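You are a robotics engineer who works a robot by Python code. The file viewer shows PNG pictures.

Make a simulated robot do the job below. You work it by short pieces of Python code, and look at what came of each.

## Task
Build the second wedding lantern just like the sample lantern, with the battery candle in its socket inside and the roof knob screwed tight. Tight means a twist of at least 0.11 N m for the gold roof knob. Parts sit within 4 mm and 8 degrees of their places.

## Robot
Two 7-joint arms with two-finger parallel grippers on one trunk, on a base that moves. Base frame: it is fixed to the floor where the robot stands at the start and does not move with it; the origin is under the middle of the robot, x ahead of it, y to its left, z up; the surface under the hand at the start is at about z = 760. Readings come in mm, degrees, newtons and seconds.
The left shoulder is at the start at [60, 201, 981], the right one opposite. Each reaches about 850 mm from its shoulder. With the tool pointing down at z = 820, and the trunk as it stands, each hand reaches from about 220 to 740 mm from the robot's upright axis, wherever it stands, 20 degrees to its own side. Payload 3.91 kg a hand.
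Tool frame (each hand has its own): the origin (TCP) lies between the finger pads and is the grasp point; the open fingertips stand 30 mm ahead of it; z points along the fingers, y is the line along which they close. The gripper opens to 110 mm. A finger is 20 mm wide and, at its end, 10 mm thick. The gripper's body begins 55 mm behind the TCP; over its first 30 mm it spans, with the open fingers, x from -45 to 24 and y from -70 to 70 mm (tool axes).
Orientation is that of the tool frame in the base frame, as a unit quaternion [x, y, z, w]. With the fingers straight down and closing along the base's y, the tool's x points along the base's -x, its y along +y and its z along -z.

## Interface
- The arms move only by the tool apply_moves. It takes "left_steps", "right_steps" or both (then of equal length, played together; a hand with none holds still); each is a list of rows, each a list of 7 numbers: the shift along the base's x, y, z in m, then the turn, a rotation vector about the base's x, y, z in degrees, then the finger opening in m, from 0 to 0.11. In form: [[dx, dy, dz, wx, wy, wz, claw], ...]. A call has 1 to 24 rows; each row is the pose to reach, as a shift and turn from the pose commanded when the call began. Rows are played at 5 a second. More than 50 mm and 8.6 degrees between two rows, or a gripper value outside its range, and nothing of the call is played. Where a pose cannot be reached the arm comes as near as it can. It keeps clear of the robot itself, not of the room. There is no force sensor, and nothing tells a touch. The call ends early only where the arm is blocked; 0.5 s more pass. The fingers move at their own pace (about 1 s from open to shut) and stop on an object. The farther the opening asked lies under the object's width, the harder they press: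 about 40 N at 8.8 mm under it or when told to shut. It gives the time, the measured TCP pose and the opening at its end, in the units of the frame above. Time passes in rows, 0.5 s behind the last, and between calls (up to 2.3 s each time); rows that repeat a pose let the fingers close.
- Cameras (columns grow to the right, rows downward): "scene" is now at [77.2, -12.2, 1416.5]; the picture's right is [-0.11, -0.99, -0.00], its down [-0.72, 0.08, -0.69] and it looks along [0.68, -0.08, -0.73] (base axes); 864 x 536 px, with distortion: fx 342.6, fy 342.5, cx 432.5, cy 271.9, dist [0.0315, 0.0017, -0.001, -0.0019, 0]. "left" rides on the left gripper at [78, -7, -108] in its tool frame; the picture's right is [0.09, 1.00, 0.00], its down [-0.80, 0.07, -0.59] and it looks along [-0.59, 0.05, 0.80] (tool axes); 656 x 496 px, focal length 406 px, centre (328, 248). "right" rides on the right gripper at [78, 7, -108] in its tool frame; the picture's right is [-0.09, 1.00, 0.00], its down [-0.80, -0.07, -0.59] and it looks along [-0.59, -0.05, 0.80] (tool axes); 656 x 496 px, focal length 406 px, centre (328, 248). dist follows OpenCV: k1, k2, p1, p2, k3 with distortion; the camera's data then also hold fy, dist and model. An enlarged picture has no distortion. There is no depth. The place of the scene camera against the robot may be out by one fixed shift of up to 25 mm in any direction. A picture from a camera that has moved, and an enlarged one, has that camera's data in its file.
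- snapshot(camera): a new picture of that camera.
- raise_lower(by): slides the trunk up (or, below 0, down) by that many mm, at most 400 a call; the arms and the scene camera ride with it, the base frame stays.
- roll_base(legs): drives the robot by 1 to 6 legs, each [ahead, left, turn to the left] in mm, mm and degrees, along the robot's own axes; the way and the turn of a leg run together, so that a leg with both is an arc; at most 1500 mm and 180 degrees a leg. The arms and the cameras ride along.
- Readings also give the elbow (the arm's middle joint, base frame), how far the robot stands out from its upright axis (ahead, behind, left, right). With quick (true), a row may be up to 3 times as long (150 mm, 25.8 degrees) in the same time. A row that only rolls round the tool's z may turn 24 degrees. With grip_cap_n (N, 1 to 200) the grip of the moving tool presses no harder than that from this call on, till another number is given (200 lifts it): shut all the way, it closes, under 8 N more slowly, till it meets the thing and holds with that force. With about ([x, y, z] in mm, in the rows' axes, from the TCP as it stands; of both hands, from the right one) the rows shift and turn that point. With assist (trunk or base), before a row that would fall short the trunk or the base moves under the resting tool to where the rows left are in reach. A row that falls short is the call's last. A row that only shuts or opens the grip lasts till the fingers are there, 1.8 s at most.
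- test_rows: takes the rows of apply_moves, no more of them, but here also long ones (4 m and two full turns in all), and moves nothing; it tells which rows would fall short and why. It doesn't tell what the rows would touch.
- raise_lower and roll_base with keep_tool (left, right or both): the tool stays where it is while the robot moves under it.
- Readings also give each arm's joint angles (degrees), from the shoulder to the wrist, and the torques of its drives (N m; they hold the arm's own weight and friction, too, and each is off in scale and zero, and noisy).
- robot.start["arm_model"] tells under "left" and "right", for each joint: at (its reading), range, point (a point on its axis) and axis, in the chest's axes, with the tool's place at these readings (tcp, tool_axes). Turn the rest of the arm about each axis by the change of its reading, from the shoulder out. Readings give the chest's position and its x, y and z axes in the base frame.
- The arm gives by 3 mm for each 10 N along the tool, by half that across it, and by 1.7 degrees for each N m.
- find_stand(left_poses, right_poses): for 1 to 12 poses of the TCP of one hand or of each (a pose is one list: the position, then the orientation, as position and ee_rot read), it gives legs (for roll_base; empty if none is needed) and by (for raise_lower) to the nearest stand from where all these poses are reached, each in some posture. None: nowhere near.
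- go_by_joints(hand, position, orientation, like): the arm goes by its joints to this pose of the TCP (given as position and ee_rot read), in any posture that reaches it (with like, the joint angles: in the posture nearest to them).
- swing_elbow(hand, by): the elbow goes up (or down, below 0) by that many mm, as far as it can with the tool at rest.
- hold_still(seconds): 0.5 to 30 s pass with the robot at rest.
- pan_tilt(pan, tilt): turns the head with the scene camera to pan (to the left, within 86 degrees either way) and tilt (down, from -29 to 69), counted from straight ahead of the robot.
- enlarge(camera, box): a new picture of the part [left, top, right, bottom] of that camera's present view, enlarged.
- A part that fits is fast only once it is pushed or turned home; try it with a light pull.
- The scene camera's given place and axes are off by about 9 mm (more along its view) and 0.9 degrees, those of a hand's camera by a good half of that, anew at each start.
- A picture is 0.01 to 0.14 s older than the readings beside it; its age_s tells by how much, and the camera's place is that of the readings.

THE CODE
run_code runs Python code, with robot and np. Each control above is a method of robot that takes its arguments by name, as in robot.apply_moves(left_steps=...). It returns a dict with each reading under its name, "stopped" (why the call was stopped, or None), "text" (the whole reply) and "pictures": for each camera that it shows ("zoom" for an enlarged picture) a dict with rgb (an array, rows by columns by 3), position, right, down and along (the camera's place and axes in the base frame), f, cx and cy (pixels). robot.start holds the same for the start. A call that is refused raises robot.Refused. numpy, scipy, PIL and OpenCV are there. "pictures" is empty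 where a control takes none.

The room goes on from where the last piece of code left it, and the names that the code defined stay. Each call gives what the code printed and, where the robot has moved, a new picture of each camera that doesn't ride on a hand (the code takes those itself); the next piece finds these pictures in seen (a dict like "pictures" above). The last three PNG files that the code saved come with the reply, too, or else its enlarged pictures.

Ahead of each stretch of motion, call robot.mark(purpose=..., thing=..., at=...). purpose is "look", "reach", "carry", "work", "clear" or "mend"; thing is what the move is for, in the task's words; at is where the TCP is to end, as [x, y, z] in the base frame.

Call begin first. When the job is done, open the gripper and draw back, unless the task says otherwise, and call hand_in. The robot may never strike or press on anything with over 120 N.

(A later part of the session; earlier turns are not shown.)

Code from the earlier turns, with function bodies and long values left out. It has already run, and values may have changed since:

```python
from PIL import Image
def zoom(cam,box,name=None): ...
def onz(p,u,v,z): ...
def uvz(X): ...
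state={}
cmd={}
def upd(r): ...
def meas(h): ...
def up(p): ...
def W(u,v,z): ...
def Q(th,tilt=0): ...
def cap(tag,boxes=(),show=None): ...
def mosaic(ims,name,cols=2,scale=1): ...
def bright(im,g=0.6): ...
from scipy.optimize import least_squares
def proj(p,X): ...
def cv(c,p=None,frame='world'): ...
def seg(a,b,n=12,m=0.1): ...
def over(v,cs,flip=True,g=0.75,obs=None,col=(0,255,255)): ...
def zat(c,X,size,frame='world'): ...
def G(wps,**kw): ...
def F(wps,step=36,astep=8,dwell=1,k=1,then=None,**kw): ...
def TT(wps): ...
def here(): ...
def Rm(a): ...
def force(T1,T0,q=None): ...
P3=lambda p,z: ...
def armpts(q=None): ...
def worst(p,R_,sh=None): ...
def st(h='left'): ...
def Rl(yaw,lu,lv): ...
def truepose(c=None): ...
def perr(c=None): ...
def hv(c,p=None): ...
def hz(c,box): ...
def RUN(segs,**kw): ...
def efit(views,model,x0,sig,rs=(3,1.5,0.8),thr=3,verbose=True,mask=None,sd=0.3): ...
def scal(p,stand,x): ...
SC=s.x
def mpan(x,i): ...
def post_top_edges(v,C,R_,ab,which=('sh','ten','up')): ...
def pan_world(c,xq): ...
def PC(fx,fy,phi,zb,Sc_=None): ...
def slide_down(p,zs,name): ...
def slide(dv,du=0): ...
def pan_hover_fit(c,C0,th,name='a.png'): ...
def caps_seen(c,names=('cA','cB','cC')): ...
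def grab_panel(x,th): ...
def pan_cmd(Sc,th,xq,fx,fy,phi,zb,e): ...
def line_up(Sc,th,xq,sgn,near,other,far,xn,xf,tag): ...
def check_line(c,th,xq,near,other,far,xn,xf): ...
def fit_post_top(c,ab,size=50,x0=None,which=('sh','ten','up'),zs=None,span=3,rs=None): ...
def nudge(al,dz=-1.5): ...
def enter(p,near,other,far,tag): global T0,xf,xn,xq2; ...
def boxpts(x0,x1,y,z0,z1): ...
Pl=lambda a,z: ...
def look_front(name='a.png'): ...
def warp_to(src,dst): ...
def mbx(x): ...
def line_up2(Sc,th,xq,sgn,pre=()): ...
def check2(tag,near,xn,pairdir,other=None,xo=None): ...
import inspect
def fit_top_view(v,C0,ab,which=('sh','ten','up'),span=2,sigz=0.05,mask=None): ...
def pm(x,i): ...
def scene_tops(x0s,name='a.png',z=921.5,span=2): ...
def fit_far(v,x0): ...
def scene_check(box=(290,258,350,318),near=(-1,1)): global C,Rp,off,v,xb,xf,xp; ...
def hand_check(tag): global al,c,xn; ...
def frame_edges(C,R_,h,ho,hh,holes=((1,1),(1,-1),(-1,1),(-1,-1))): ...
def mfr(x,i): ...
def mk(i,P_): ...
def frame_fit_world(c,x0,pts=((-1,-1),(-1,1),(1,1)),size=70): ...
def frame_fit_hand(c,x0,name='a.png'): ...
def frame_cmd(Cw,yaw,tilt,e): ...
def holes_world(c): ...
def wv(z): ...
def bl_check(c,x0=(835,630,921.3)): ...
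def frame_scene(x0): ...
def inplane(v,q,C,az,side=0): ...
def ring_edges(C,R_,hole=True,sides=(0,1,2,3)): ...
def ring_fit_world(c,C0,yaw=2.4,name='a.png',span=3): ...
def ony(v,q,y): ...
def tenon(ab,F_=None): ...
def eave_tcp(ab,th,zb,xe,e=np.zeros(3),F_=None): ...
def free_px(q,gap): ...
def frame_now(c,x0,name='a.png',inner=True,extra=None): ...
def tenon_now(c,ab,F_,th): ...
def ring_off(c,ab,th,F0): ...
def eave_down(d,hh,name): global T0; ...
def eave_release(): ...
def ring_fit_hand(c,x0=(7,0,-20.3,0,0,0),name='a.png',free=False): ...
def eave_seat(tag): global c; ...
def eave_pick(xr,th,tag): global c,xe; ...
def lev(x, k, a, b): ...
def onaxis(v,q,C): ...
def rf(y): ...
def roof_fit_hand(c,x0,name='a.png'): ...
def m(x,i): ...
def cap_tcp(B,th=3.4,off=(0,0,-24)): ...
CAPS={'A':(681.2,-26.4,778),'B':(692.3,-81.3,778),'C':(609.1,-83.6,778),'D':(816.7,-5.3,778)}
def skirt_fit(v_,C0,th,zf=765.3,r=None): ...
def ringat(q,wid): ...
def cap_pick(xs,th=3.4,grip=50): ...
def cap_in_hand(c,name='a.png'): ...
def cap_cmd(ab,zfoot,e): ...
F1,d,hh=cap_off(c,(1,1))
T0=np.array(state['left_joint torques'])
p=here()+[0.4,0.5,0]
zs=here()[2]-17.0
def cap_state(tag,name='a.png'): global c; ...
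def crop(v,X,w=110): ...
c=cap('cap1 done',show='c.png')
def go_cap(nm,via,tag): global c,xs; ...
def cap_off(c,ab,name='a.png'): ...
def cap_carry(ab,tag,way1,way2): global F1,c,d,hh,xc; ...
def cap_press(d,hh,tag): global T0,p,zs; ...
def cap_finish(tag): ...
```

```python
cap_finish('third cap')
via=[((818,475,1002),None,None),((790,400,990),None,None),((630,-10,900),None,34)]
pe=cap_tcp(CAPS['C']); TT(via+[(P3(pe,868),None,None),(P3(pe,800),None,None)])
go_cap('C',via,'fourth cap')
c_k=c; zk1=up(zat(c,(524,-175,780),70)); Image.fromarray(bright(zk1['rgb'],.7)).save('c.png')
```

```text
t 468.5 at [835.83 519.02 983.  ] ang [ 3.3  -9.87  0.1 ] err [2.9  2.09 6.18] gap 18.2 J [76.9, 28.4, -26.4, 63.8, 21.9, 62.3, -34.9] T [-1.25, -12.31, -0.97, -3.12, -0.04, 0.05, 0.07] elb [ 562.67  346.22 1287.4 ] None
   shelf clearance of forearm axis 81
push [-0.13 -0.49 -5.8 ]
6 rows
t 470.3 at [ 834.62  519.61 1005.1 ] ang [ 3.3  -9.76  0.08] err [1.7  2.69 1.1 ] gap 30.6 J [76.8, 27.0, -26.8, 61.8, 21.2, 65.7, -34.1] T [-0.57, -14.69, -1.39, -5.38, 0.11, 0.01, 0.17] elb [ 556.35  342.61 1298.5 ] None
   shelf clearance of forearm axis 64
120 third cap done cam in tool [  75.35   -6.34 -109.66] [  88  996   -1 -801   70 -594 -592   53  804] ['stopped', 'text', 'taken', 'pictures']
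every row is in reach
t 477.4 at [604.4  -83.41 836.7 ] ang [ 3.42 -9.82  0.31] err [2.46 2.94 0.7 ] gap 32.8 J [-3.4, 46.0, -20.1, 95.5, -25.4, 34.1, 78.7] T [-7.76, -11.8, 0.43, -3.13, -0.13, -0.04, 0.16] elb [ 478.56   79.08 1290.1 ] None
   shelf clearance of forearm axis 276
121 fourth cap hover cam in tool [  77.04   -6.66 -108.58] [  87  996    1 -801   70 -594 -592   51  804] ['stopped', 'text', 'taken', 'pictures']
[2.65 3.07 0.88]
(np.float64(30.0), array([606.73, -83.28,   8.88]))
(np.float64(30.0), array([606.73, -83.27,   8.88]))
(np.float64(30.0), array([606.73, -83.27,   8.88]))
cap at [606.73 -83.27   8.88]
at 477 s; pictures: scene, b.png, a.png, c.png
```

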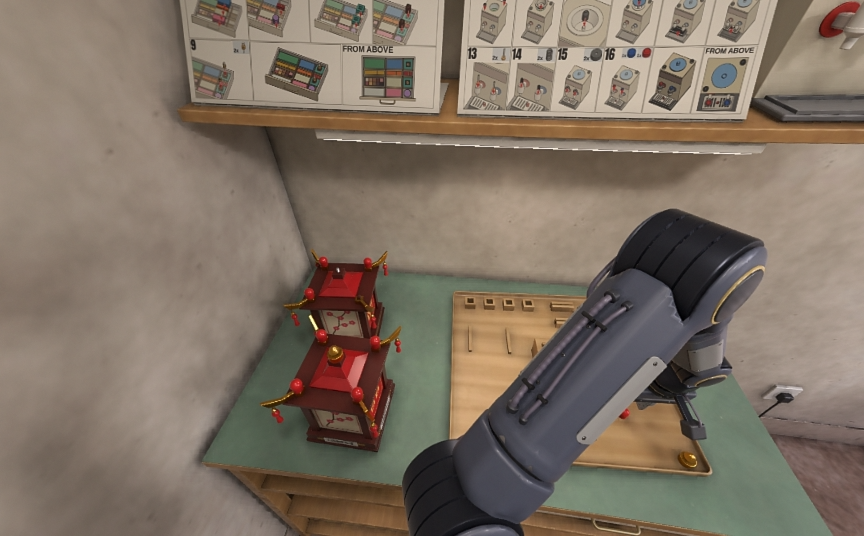

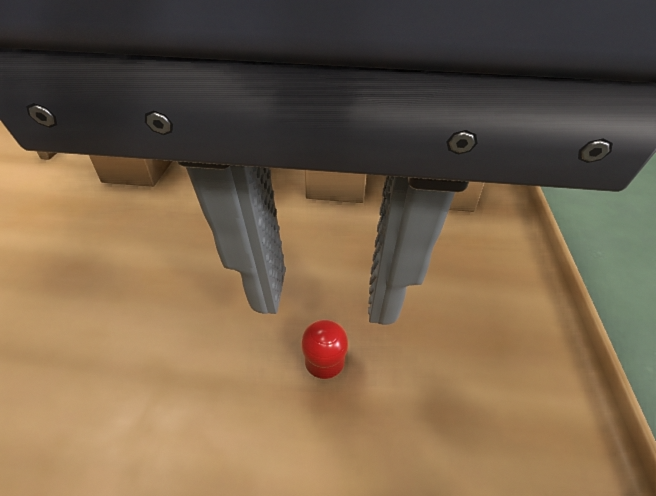

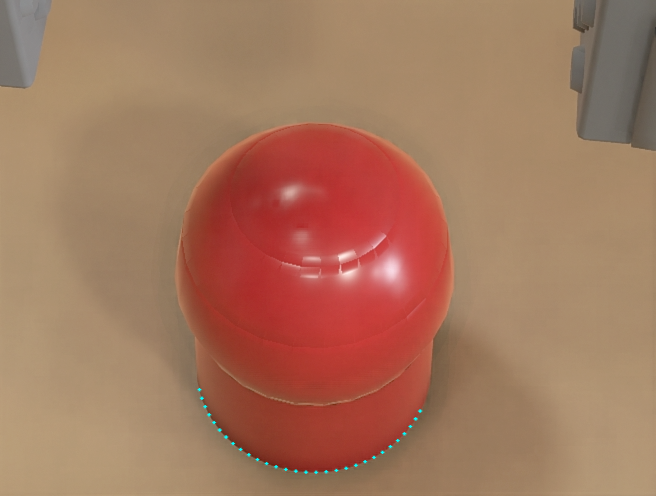

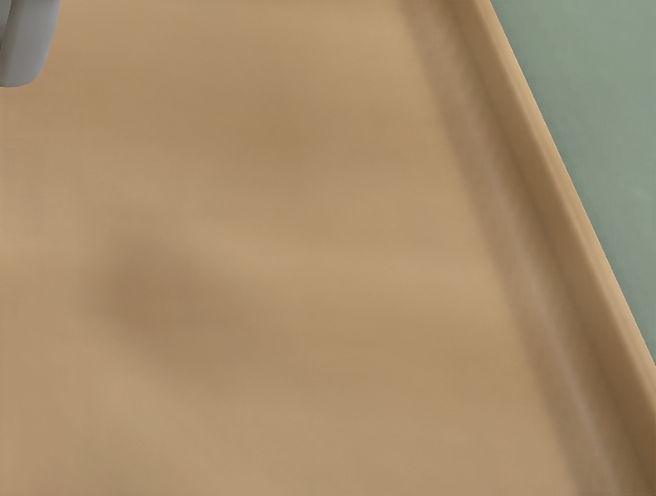

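```python
cap_carry((-1,-1),'fourth cap',[(725,320,972),(730,440,995)],[(727,480,996)])
```

```text
t 479.5 at [603.67 -83.48 802.5 ] ang [ 3.43 -9.73  0.18] err [ 3.66  3.09 -0.2 ] gap 17.9 J [-2.4, 50.6, -20.6, 94.9, -25.4, 29.8, 79.6] T [-7.65, -12.81, 0.41, -3.14, -0.1, 0.02, 0.1] elb [ 485.52   61.4  1267.6 ] None
   shelf clearance of forearm axis 282
122 fourth cap gripped cam in tool [  77.37   -6.89 -109.47] [  86  996    1 -800   70 -596 -594   51  803] ['stopped', 'text', 'taken', 'pictures']
cap in hand (np.float64(42.0), array([ -0.47,  -0.21, -24.14,   9.04,   9.55]))
31 rows
t 486.6 at [725.51 512.91 996.  ] ang [ 3.19 -9.75  0.09] err [2.27 1.96 0.45] gap 18.0 J [66.4, 13.1, -40.3, 89.7, 23.2, 54.1, -45.3] T [-0.76, -11.12, -1.44, -4.68, 0.12, -0.1, 0.15] elb [ 495.33  319.61 1345.7 ] None
   shelf clearance of forearm axis 120
123 fourth cap over cam in tool [  75.9    -6.51 -108.23] [  90  996    0 -801   72 -594 -592   53  804] ['stopped', 'text', 'taken', 'pictures']
[3.04 2.27 0.56]
cap in hand (np.float64(45.0), array([ -0.55,  -0.19, -23.9 ,   9.4 ,   9.67]))
frame (np.float64(163.0), array([778.51, 571.37, 930.85,   3.25]))
ring [728.61 513.69   5.07] 43.0 tenon [727.69 513.3 ] nominal [726.19 513.91] cap foot [729.85 513.28 957.76] foot - tenon [ 2.16 -0.01] over ring 15.137484609397234
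at 487 s; pictures: scene, b.png, a.png
```

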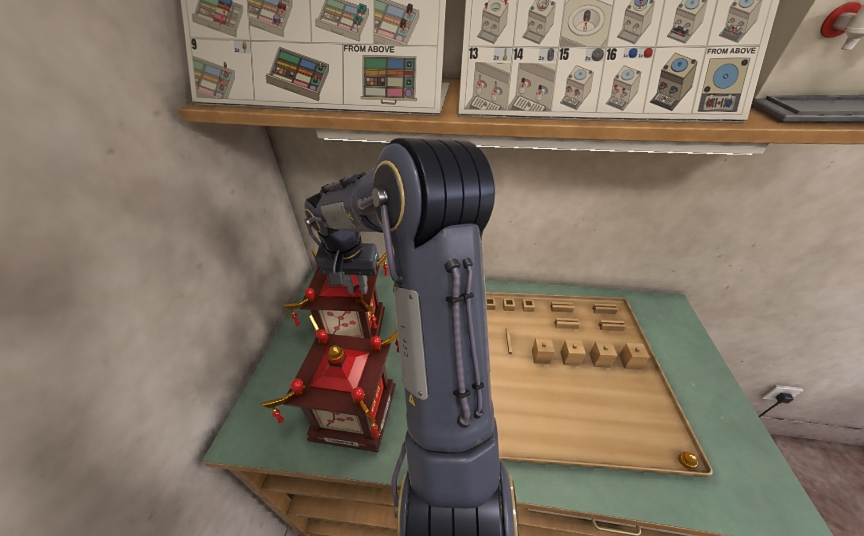

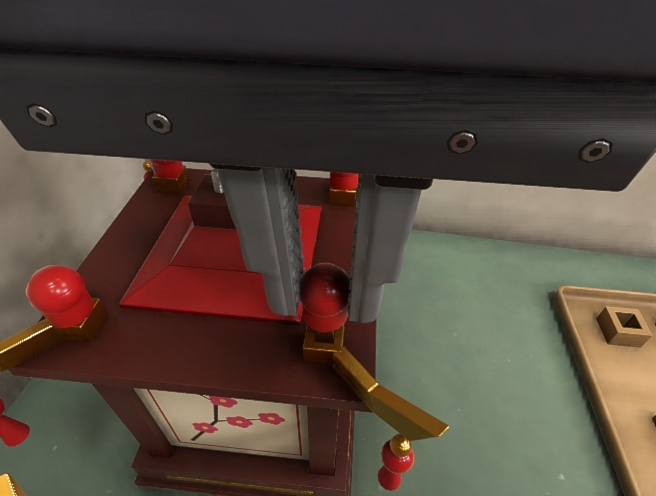

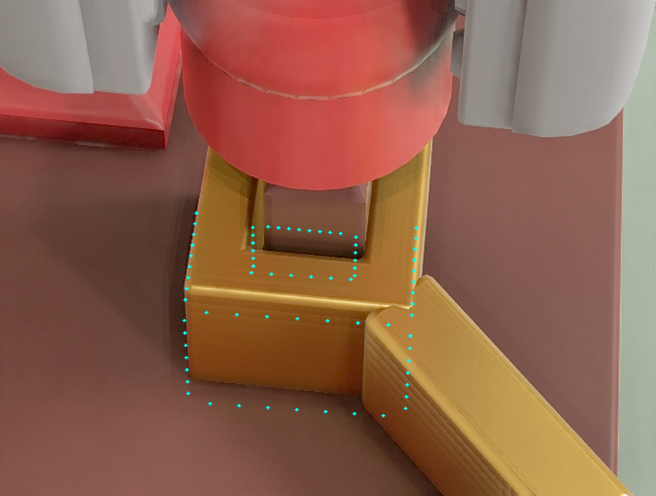

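```python
cap_press([-0.4,0.6],hh-0.3,'fourth cap')
```

```text
t 488.9 at [726.73 514.15 981.8 ] ang [  3.28 -10.3    0.28] err [3.09 3.8  9.08] gap 18.0 J [67.3, 14.7, -39.7, 90.5, 25.2, 51.7, -46.9] T [-0.13, -5.82, -0.18, -0.68, -0.23, 0.17, 0.03] elb [ 504.32  322.99 1345.1 ] None
   shelf clearance of forearm axis 131
124 fourth cap pressed cam in tool [  76.54   -7.14 -110.61] [  88  996    0 -800   70 -596 -594   52  803] ['stopped', 'text', 'taken', 'pictures']
push [ -0.77   0.3  -12.94] tcp z 983.0798781200665
t 489.8 at [726.3  513.88 984.6 ] ang [ 3.29 -9.85  0.21] err [ 2.67  3.52 -1.12] gap 18.0 J [67.0, 14.3, -39.9, 90.2, 24.3, 52.7, -46.2] T [-1.05, -12.61, -1.77, -5.11, 0.13, 0.05, 0.15] elb [ 499.4   322.09 1344.1 ] None
   shelf clearance of forearm axis 128
125 fourth cap pulled cam in tool [  75.42   -7.28 -108.53] [  88  996    0 -802   71 -594 -591   52  805] ['stopped', 'text', 'taken', 'pictures']
pull [-1.35 -1.14  3.87] tcp z 984.8849472846268
at 490 s; pictures: scene, a.png
```

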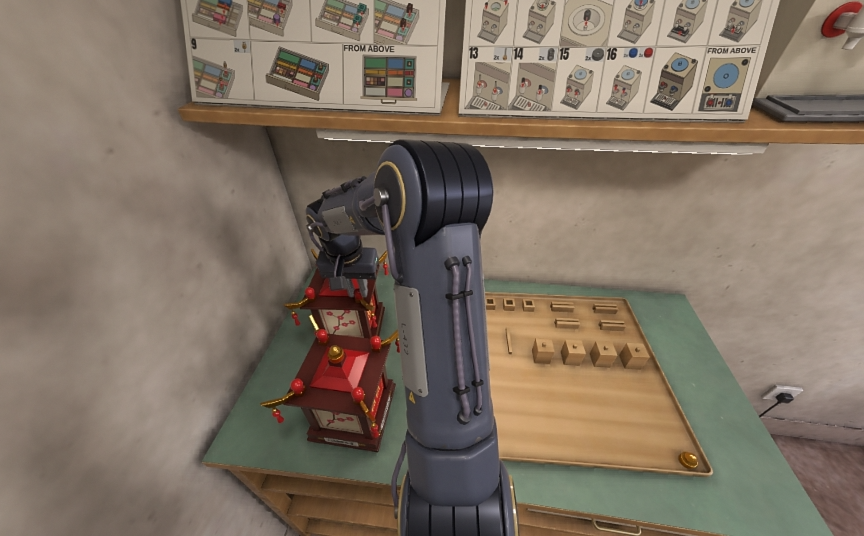

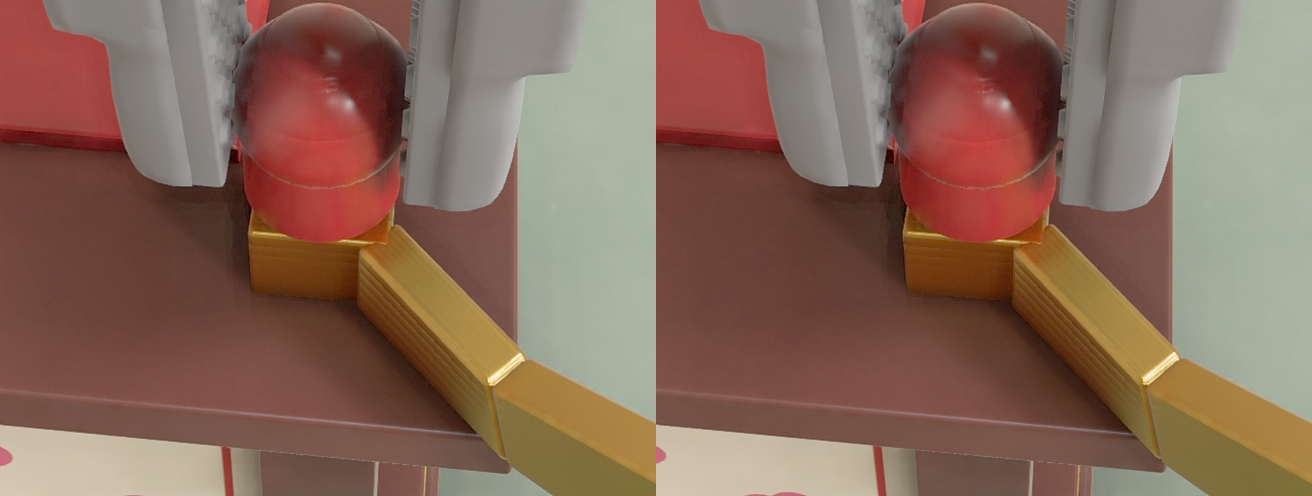

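```python
cap_finish('fourth cap')
zk=scal(zoom('scene',[664,444,712,474]),1,SC); Image.fromarray(bright(zk['rgb'],.7)).save('a.png')
print('right tcp',uvz(np.array(state['right_position'])))
for dz in(0,-50,-80):
    sh=armpts()[0]+[0,0,dz]; print(dz,[worst(p_,Q(0),sh) for p_ in((782,571,1020),(782,571,1006),(760,540,1020),(770,500,1010),(524,-175,798))])
```

```text
t 490.7 at [726.94 511.76 982.4 ] ang [  3.29 -10.08   0.25] err [3.3  1.41 5.18] gap 18.0 J [67.0, 14.6, -39.8, 90.5, 24.7, 51.9, -46.4] T [-0.34, -7.45, -0.2, -2.37, 0.19, 0.1, 0.07] elb [ 502.96  321.26 1344.  ] None
   shelf clearance of forearm axis 131
push [ 0.65  0.3  -9.06]
6 rows
t 492.7 at [ 727.27  512.   1004.2 ] ang [ 3.42 -9.71  0.29] err [3.63 1.65 0.2 ] gap 30.9 J [65.6, 12.2, -40.5, 89.1, 21.8, 55.0, -43.9] T [-0.52, -10.78, -1.44, -5.04, 0.17, -0.01, 0.12] elb [ 488.15  317.38 1351.9 ] None
   shelf clearance of forearm axis 114
126 fourth cap done cam in tool [  77.48   -7.9  -107.86] [  85  996   -1 -801   67 -595 -593   51  804] ['stopped', 'text', 'taken', 'pictures']
right tcp [   9.74 -219.05 1193.2 ]
0 [(573, 55), (570, 67), (540, 60), (527, 65), (496, 333)]
-50 [(589, 59), (584, 71), (557, 60), (543, 68), (493, 343)]
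-80 [(601, 60), (595, 73), (569, 60), (555, 68), (493, 350)]
at 493 s; pictures: scene, c.png, a.png
```

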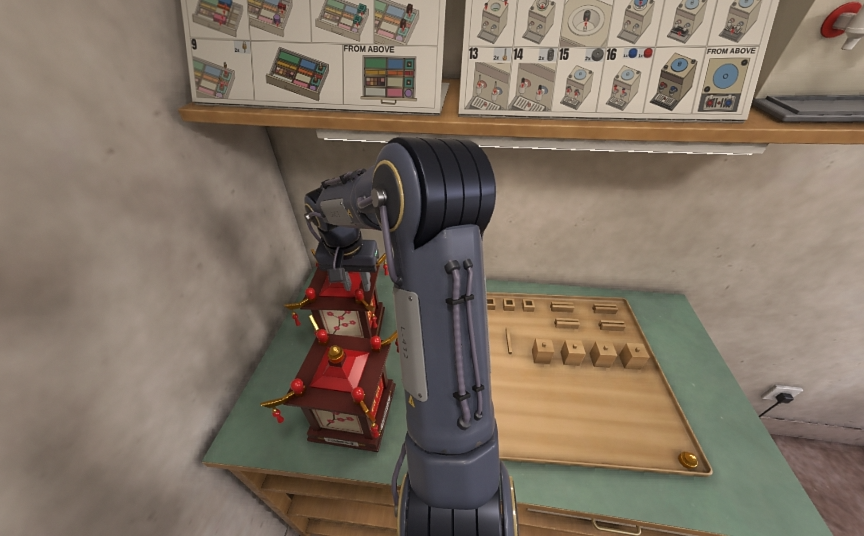

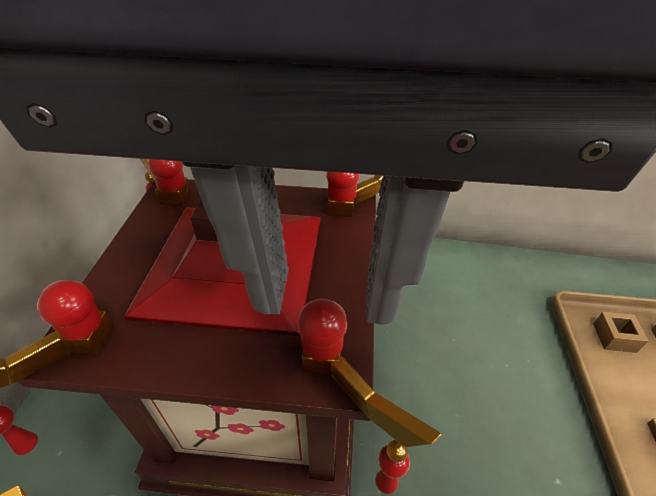

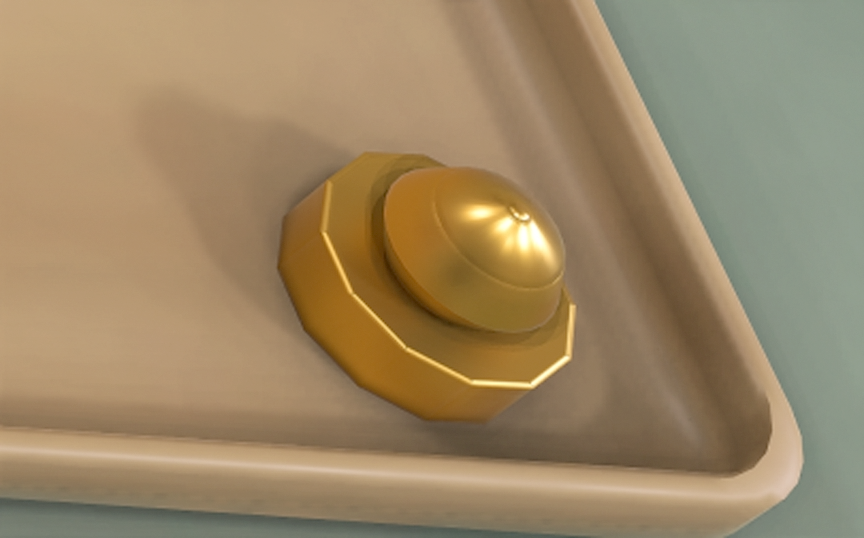

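```python
top=[(364,153),(328,182),(324,231),(352,292),(406,348),(473,383),(532,385),(570,356),(573,308)]; bot=[(282,218),(278,267),(305,327),(360,386),(424,420),(484,421)]
def kc(x,k,z): a=np.radians(x[2]+30*k); return np.array([x[0]+x[3]*np.cos(a),x[1]+x[3]*np.sin(a),z])
def rf(x): return np.concatenate([proj(zk,kc(x,k,765.3+x[4]))[0]-q for k,q in enumerate(top)]+[proj(zk,kc(x,k+1,765.3))[0]-q for k,q in enumerate(bot)])
s=least_squares(rf,[524,-175,30,15,12]); KN=s.x; print(KN,np.abs(s.fun).max(),'tip',onaxis(zk,(519,212),np.array([KN[0],KN[1],765.3])))
for zr_ in(775,778): print(zr_,[onz(zk,*q,zr_)[:2] for q in((0,427),(735,473),(555,0),(768,400))])
print('floor edge',[onz(zk,*q,765.3)[:2] for q in((480,0),(715,450))])
```

```text
[ 525.69 -179.48   18.36   13.86   11.99] 4.098203467105122 tip [-0.  -0.  29.8]
775 [array([ 501.89, -118.97]), array([ 505.79, -205.35]), array([ 561.95, -208.52]), array([ 514.8 , -213.18])]
778 [array([ 500.71, -117.31]), array([ 504.6 , -203.34]), array([ 560.53, -206.49]), array([ 513.58, -211.13])]
floor edge [array([ 565.53, -205.38]), array([ 512.12, -210.63])]
at 493 s; pictures: none, as the robot has not moved
```

```python
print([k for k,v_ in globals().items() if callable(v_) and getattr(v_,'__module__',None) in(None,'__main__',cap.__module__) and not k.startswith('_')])
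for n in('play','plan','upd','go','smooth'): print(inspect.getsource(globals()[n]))
print(state['chest position'] if 'chest position' in state else [k for k in state])
TT([((738,430,998),None,None),((560,-90,930),Q(3.4),None),((522.5,-181,900),None,None),((522.5,-181,798),None,None)])
```

```text
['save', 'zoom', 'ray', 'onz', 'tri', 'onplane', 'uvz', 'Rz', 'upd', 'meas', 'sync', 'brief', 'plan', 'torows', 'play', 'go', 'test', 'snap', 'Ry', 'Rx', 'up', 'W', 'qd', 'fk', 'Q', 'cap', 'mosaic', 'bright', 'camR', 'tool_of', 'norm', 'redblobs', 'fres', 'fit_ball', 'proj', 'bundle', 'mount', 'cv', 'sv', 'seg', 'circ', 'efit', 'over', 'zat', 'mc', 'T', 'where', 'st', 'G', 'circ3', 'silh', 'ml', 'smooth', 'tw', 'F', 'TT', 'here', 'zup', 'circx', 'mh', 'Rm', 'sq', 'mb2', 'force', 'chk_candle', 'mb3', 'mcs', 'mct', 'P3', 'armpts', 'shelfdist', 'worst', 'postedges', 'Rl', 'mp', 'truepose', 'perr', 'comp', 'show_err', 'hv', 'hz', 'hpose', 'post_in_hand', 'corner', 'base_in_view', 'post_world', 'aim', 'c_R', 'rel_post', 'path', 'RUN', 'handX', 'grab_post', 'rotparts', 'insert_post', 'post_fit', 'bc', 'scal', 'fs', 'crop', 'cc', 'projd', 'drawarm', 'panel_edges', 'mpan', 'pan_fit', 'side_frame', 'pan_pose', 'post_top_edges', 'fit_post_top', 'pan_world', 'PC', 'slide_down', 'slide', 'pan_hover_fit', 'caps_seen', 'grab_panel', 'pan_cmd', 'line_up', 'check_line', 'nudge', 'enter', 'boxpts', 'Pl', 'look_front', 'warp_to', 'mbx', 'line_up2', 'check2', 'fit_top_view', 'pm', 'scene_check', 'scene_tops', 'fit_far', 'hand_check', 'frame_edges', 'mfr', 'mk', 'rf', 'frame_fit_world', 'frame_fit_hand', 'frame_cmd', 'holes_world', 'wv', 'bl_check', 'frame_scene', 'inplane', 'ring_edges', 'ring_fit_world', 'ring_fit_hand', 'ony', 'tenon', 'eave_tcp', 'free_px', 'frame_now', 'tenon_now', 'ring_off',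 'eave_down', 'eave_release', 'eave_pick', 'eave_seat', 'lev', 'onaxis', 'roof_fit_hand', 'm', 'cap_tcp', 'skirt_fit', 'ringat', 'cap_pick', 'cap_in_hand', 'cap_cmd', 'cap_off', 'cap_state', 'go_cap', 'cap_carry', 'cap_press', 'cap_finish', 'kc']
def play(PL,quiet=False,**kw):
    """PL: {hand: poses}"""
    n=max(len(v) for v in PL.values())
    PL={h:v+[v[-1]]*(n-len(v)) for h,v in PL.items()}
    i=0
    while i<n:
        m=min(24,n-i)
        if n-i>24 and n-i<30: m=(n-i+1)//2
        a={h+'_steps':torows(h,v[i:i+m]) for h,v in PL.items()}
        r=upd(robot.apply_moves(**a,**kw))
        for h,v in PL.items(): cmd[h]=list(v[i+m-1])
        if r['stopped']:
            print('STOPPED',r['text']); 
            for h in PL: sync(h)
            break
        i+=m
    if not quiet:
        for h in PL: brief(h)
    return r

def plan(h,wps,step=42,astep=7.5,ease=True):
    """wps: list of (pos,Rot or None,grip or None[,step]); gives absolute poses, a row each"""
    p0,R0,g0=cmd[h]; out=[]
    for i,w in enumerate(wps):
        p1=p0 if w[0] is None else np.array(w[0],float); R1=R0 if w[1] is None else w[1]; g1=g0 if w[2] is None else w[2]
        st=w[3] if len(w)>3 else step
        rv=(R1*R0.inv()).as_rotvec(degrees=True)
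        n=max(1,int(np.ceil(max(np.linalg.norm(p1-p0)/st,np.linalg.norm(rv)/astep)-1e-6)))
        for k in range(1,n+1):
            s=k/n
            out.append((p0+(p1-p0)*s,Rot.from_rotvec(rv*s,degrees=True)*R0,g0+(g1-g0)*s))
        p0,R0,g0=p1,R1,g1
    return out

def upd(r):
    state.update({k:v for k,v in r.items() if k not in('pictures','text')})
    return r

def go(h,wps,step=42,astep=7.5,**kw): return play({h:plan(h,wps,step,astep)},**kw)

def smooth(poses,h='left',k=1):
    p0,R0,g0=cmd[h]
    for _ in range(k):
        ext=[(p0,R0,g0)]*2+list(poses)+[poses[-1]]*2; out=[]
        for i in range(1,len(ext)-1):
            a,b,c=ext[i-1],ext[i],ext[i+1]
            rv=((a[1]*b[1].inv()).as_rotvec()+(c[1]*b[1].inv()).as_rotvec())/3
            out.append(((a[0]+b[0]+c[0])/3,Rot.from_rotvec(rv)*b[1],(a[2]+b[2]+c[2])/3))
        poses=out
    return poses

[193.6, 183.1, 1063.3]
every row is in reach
at 493 s; pictures: scene
```

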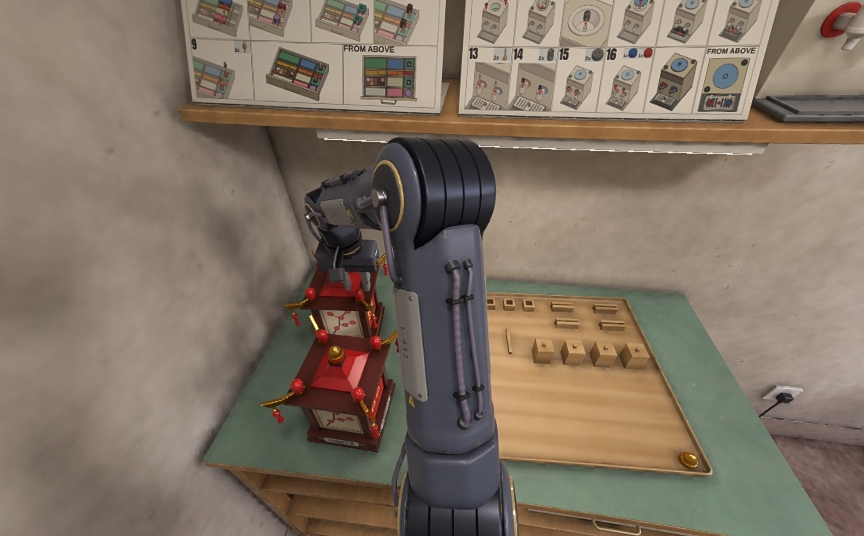

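```python
th=3.4; pk=np.array([521.5,-181.5,902])
robot.mark(purpose='reach',thing='gold roof knob',at=list(W(pk[0],pk[1],798)))
F([((730,430,1000),None,None),((690,250,965),Q(th,5),36),((545,-110,912),Q(th),38),(pk,None,38)],step=38)
z0=state['chest position'][2]; m0=meas('left')[0].copy()
r=upd(robot.raise_lower(by=-60)); dz=state['chest position'][2]-z0; print(dz,meas('left')[0]-m0,r['stopped'])
for h in cmd: cmd[h][0]=cmd[h][0]+[0,0,-60]
st()
c=cap('knob hover',show='b.png'); print(perr()[0])
KR=13.86; KH=12.0
def knob_edges(C,R_,cam,skip=None):
    """C: middle of the ring's foot; the near side's edges"""
    out=[]; P_=lambda k,z:C+R_@[KR*np.cos(np.radians(15+30*k)),KR*np.sin(np.radians(15+30*k)),z]
    for k in range(12):
        a=30+30*k; n=R_@[np.cos(np.radians(a)),np.sin(np.radians(a)),0]; d=cam-C; d=d-R_[:,2]*(d@R_[:,2]); f=n@d/np.linalg.norm(d)
        if f>(-0.6 if skip is None else skip): out.append(seg(P_(k,KH),P_(k+1,KH),4,.2))
        if f>0.45: out.append(seg(P_(k,0),P_(k+1,0),4,.2))
    return out
z_=up(zat(c,(KN[0]-1,KN[1],775),60)); best=None
for du in(-3,-1,1):
    for dv in(-2,0,2):
        m=lambda x,i:knob_edges(np.array([x[0],x[1],765.3]),Rm(x[2]),z_['position'])
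        x=efit([z_],m,[KN[0]+du,KN[1]+dv,3.4],[3,3,4],rs=(1.5,0.8,0.4),thr=1.2,verbose=False); sc=efit.q[0]*efit.q[1]
        if best is None or sc>best[0]: best=(sc,x)
print(best); xk=best[1]; mosaic([over(z_,m(xk,0),False,.7)],'a.png',cols=1)
```

```text
t 498.3 at [ 524.53 -176.42  902.1 ] ang [3.16 0.   0.  ] err [3.03 5.08 0.1 ] gap 36.5 J [-7.4, 47.0, -8.8, 80.9, -16.9, 54.1, 79.9] T [-7.77, -13.59, 1.53, -4.0, 0.03, 0.0, 0.05] elb [ 467.88   70.5  1291.4 ] None
   shelf clearance of forearm axis 294
-61.0 [  1.9  -0.2 -59.9] None
t 499.6 at [ 526.37 -175.9   842.2 ] ang [3.16 0.   0.  ] err [4.87 5.6  0.2 ] gap 36.5 J [-6.7, 46.8, -7.8, 80.8, -17.8, 54.3, 80.3] T [-7.53, -12.88, 1.57, -4.1, 0.07, -0.01, 0.02] elb [ 468.62   75.64 1230.3 ] None
   shelf clearance of forearm axis 309
127 knob hover cam in tool [  78.21   -7.18 -109.5 ] [  86  996    1 -801   70 -595 -593   50  804] ['stopped', 'text', 'taken', 'pictures']
[4.55 5.41 0.83]
Traceback (most recent call last):
  File "code209", line 22, in <module>
    x=efit([z_],m,[KN[0]+du,KN[1]+dv,3.4],[3,3,4],rs=(1.5,0.8,0.4),thr=1.2,verbose=False); sc=efit.q[0]*efit.q[1]
  File "code68", line 28, in efit
    x=least_squares(f,x,x_scale=np.minimum(sig,1)).x
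      ~~~~~~~~~~~~~^^^^^^^^^^^^^^^^^^^^^^^^^^^^^^^
  File "code68", line 27, in f
    d=raw(x_); return np.r_[np.sign(d)*cs_*np.sqrt(np.log1p((d/cs_)**2))/sd,(x_-x0)/sig]
  File "code68", line 24, in raw
    return np.concatenate([(((proj(v,np.vstack([c[0] for c in model(x_,i)]))-obs[i][0])*obs[i][1]).sum(1)/obs[i][3])[obs[i][2]] for i,v in enumerate(views)])
                              ~~~~~~~~~~~~~~~~~~~~~~~~~~~~~~~~~~~~~~~~~~~~~~^~~~~~~~~~
ValueError: operands could not be broadcast together with shapes (52,2) (56,2)
at 500 s; pictures: scene, b.png
```

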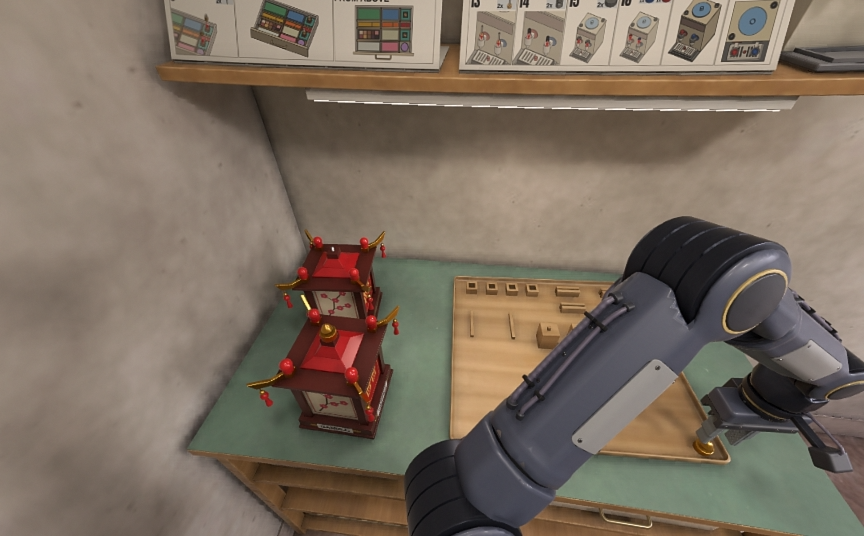

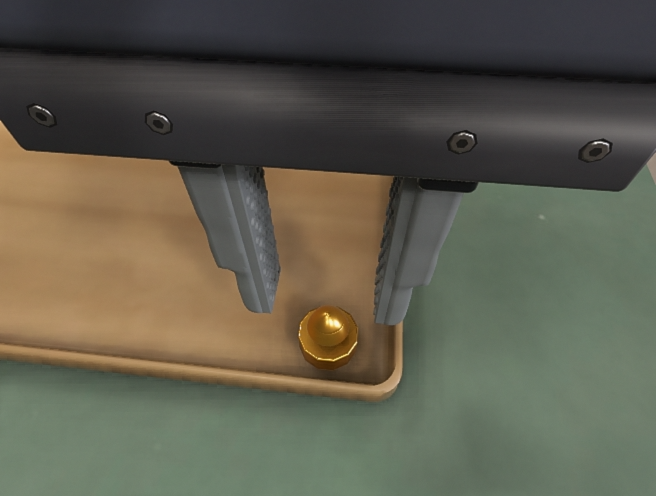

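```python
def knob_edges(C,R_,tops=(1,2,3,4,5,6,7,8,9),bots=(4,5,6)):
    P_=lambda k,z:C+R_@[KR*np.cos(np.radians(15+30*k)),KR*np.sin(np.radians(15+30*k)),z]
    return [seg(P_(k,KH),P_(k+1,KH),4,.2) for k in tops]+[seg(P_(k,0),P_(k+1,0),4,.2) for k in bots]
best=None; m=lambda x,i:knob_edges(np.array([x[0],x[1],765.3]),Rm(x[2]))
for du in(-3,-1,1):
    for dv in(-2,0,2,4):
        x=efit([z_],m,[KN[0]+du,KN[1]+dv,3.4],[3,3,4],rs=(1.5,0.8,0.4),thr=1.2,verbose=False); sc=efit.q[0]*efit.q[1]
        if best is None or sc>best[0]: best=(sc,x)
print(best); xk=best[1]; mosaic([over(z_,m(xk,0),False,.7)],'a.png',cols=1)
vv=up(cv(c)); print('rim',[onz(vv,*q,777)[:2] for q in((393,340),(393,365),(200,362),(370,386))])
v=scal(zoom('scene',[265,222,405,335]),1,SC); Image.fromarray(bright(v['rgb'],.55)).save('c.png'); vL0=v
```

```text
(np.float64(47.0), array([ 527.79, -177.24,    2.93]))
rim [array([ 528.01, -206.87]), array([ 516.47, -207.55]), array([ 504.84, -124.49]), array([ 505.93, -198.55])]
at 500 s; pictures: a.png, c.png
```

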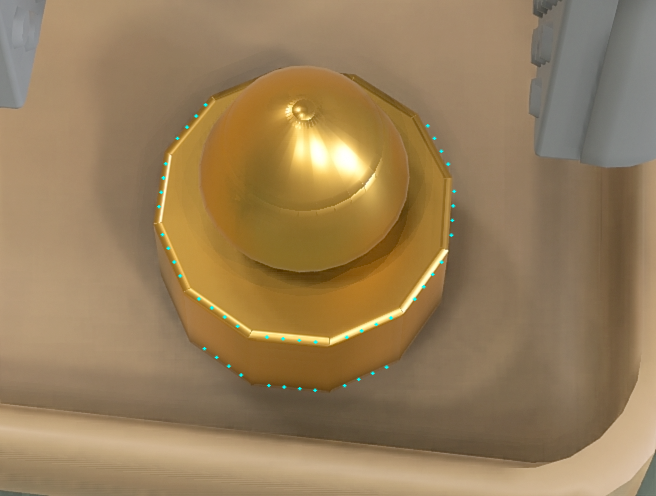

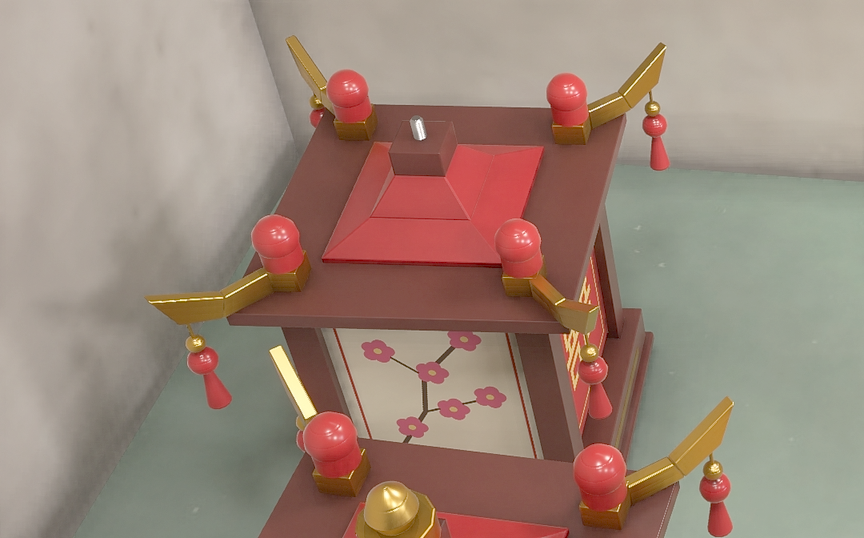

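```python
def knob_hand(c,x0,name='a.png',held=True,sz=0.5):
    x0=np.array(x0,float); v_=hv(c); q=proj(v_,x0[:3]+[0,0,10])[0].astype(int); v_=hz(c,[q[0]-66,q[1]-50,q[0]+66,q[1]+50]); best=None
    m=lambda x,i:knob_edges(np.array(x[:3]),Rl(x[3],x[4],0),tops=(3,4,5,6,7) if held else (1,2,3,4,5,6,7,8,9))
    for dx in(-2,0,2):
        for dy in((0,) if held else(-2,0,2)):
            x=efit([v_],m,np.r_[x0[:3]+[dx,dy,0],x0[3],0],[3,0.3 if held else 3,sz,2,0.5],rs=(1.2,0.7,0.4),thr=1.2,verbose=False); sc=efit.q[0]*efit.q[1]
            if best is None or sc>best[0]: best=(sc,x)
    print('knob in hand',best)
    if name: mosaic([over(v_,m(best[1],0),False,.7)],name,cols=1)
    return best[1]
pg=np.array([524.2,-180.6,812.0])
G([(pg,Q(3.2),33,10),(None,None,None)])
c=cap('knob near',show='b.png'); t=truepose(c)[0]; print(t); xkh=knob_hand(c,[0,0,765.3-t[2],0],held=False)
```

```text
t 501.3 at [ 529.84 -177.31  811.2 ] ang [3.05 0.38 0.17] err [ 5.64  3.29 -0.8 ] gap 33.3 J [-5.1, 50.2, -8.0, 80.6, -17.6, 51.1, 79.6] T [-8.76, -13.5, 1.59, -4.25, 0.07, 0.02, 0.15] elb [ 474.97   58.69 1211.5 ] None
   shelf clearance of forearm axis 309
128 knob near cam in tool [  76.67   -5.19 -108.31] [  90  996   -1 -801   71 -595 -592   54  804] ['stopped', 'text', 'taken', 'pictures']
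[ 530.21 -176.33  811.23]
knob in hand (np.float64(37.0), array([ -2.61,  -1.95, -46.2 ,   0.02,   0.25]))
at 501 s; pictures: scene, b.png, a.png
```

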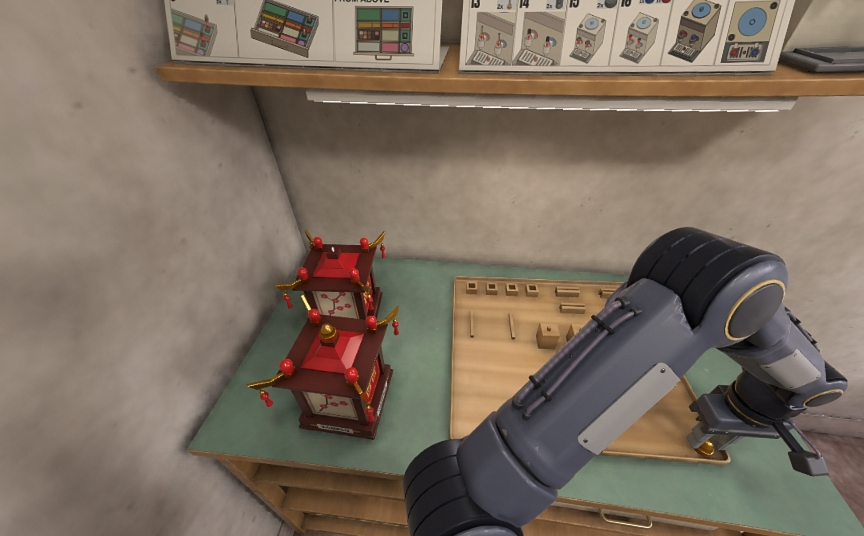

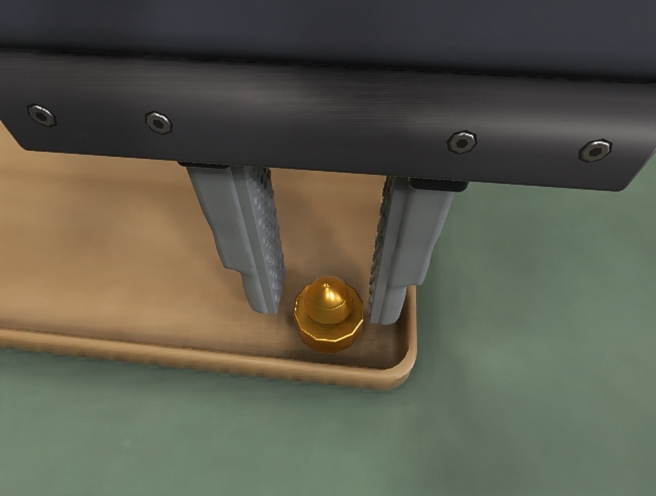

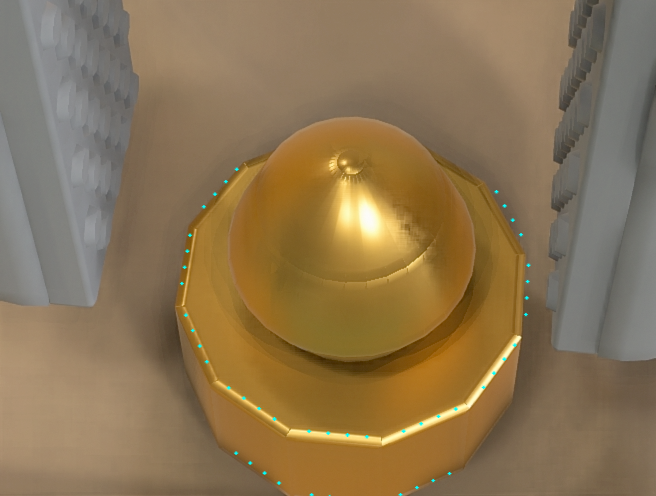

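```python
KR=13.72
p=here()+Rm(3.2)@[-2.6,-1.5,0]
G([(P3(p,807),None,None,3),(P3(p,798.6),None,None,4.2),(None,None,None),(None,None,0)],grip_cap_n=30)
c=cap('knob gripped',show='b.png'); t=truepose(c)[0]; print(t); xkh=knob_hand(c,[0,0,-33,0])
```

```text
t 503.4 at [ 526.22 -177.69  796.7 ] ang [ 3.16  0.43 -0.19] err [ 4.53  4.56 -1.9 ] gap 26.4 J [-5.0, 51.6, -8.2, 81.0, -17.6, 48.9, 80.0] T [-7.62, -12.84, 1.35, -3.86, 0.02, 0.15, 0.06] elb [ 474.77   56.77 1210.2 ] None
   shelf clearance of forearm axis 310
129 knob gripped cam in tool [  76.47   -6.99 -108.4 ] [  87  996    1 -801   71 -594 -592   51  804] ['stopped', 'text', 'taken', 'pictures']
[ 526.73 -177.71  796.75]
knob in hand (np.float64(28.0), array([  1.22,   0.12, -32.82,  -0.02,   0.28]))
at 503 s; pictures: scene, b.png, a.png
```

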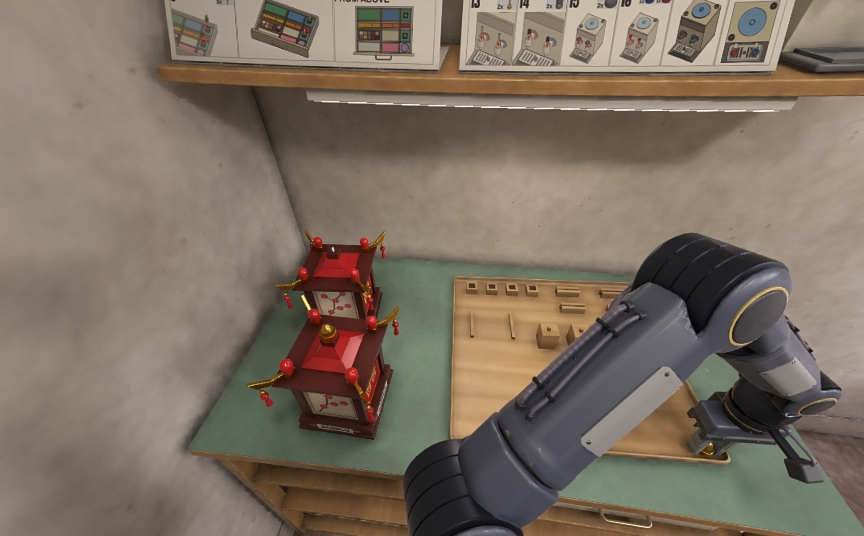

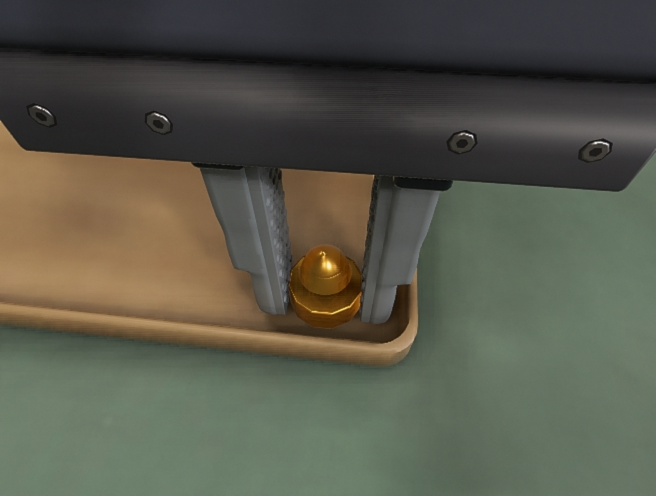

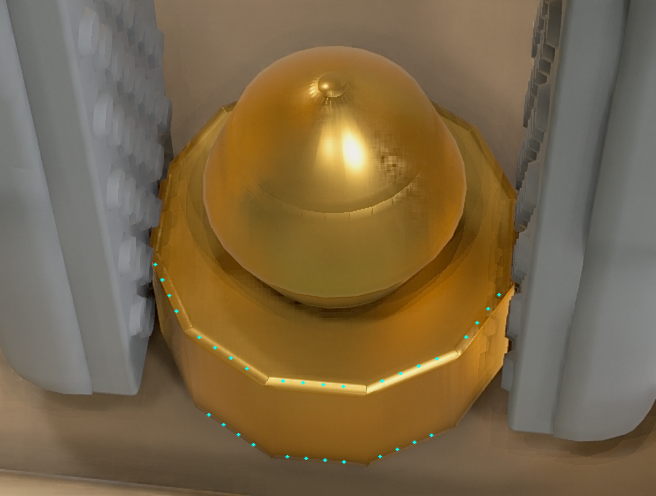

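```python
xkh=np.array([1.1,0.1,-32.7,0,0]); th=198.0; RC=np.array([781.8,571.0,933.9,3.45])
p1=P3(RC[:3]-Rm(th)@P3(xkh[:3],0)-[3,2.7,0],1020.5); p=here()
way=[((530,-165,880),Q(10),None),((640,60,940),Q(70),None),((740,330,990),Q(150),None),((762,450,1009),Q(192),None)]
tail=[((768,520,1013),Q(th),None),(P3(p1-[5,24,0],1020),None,None),(p1,None,None)]
TT(way+tail)
robot.mark(purpose='carry',thing='gold roof knob to the roof screw',at=list(W(p1[0],p1[1],1015)))
RUN([([(P3(p,812),None,None)],7,8,0,0),(way,34,8.3,1,0),(tail,14,6,1,1)])
c=cap('knob over',show='b.png'); print(perr()[0]); xk2=knob_hand(c,xkh[:4],'a.png',sz=0.2)
v=scal(zoom('scene',[295,215,385,285]),1,SC); Image.fromarray(bright(v['rgb'],.55)).save('c.png')
```

```text
left hand would fall short: row 5, 6, 7 (row 5: joint 1, 7 at its end (1 is at the shoulder); short by 65.0 mm and 3.0 degrees; another posture of the arm reaches the last pose; with assist the robot looks for a place from which the rows are in reach)
44 rows
t 513.4 at [ 783.41  572.26 1021.6 ] ang [197.67   0.35   0.1 ] err [3.59 3.52 1.1 ] gap 26.4 J [74.7, 31.8, -55.8, 47.7, 36.5, 92.1, 149.2] T [-0.86, -15.34, -2.94, -4.31, -0.05, -0.02, 0.06] elb [ 573.18  338.79 1214.7 ] None
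   shelf clearance of forearm axis 60
130 knob over cam in tool [  78.41   -6.02 -107.24] [  88  996    2 -801   72 -594 -592   51  804] ['stopped', 'text', 'taken', 'pictures']
[4.16 3.23 0.58]
knob in hand (np.float64(30.0), array([  0.92,  -0.03, -32.7 ,   0.12,  -0.18]))
at 513 s; pictures: scene, b.png, a.png, c.png
```

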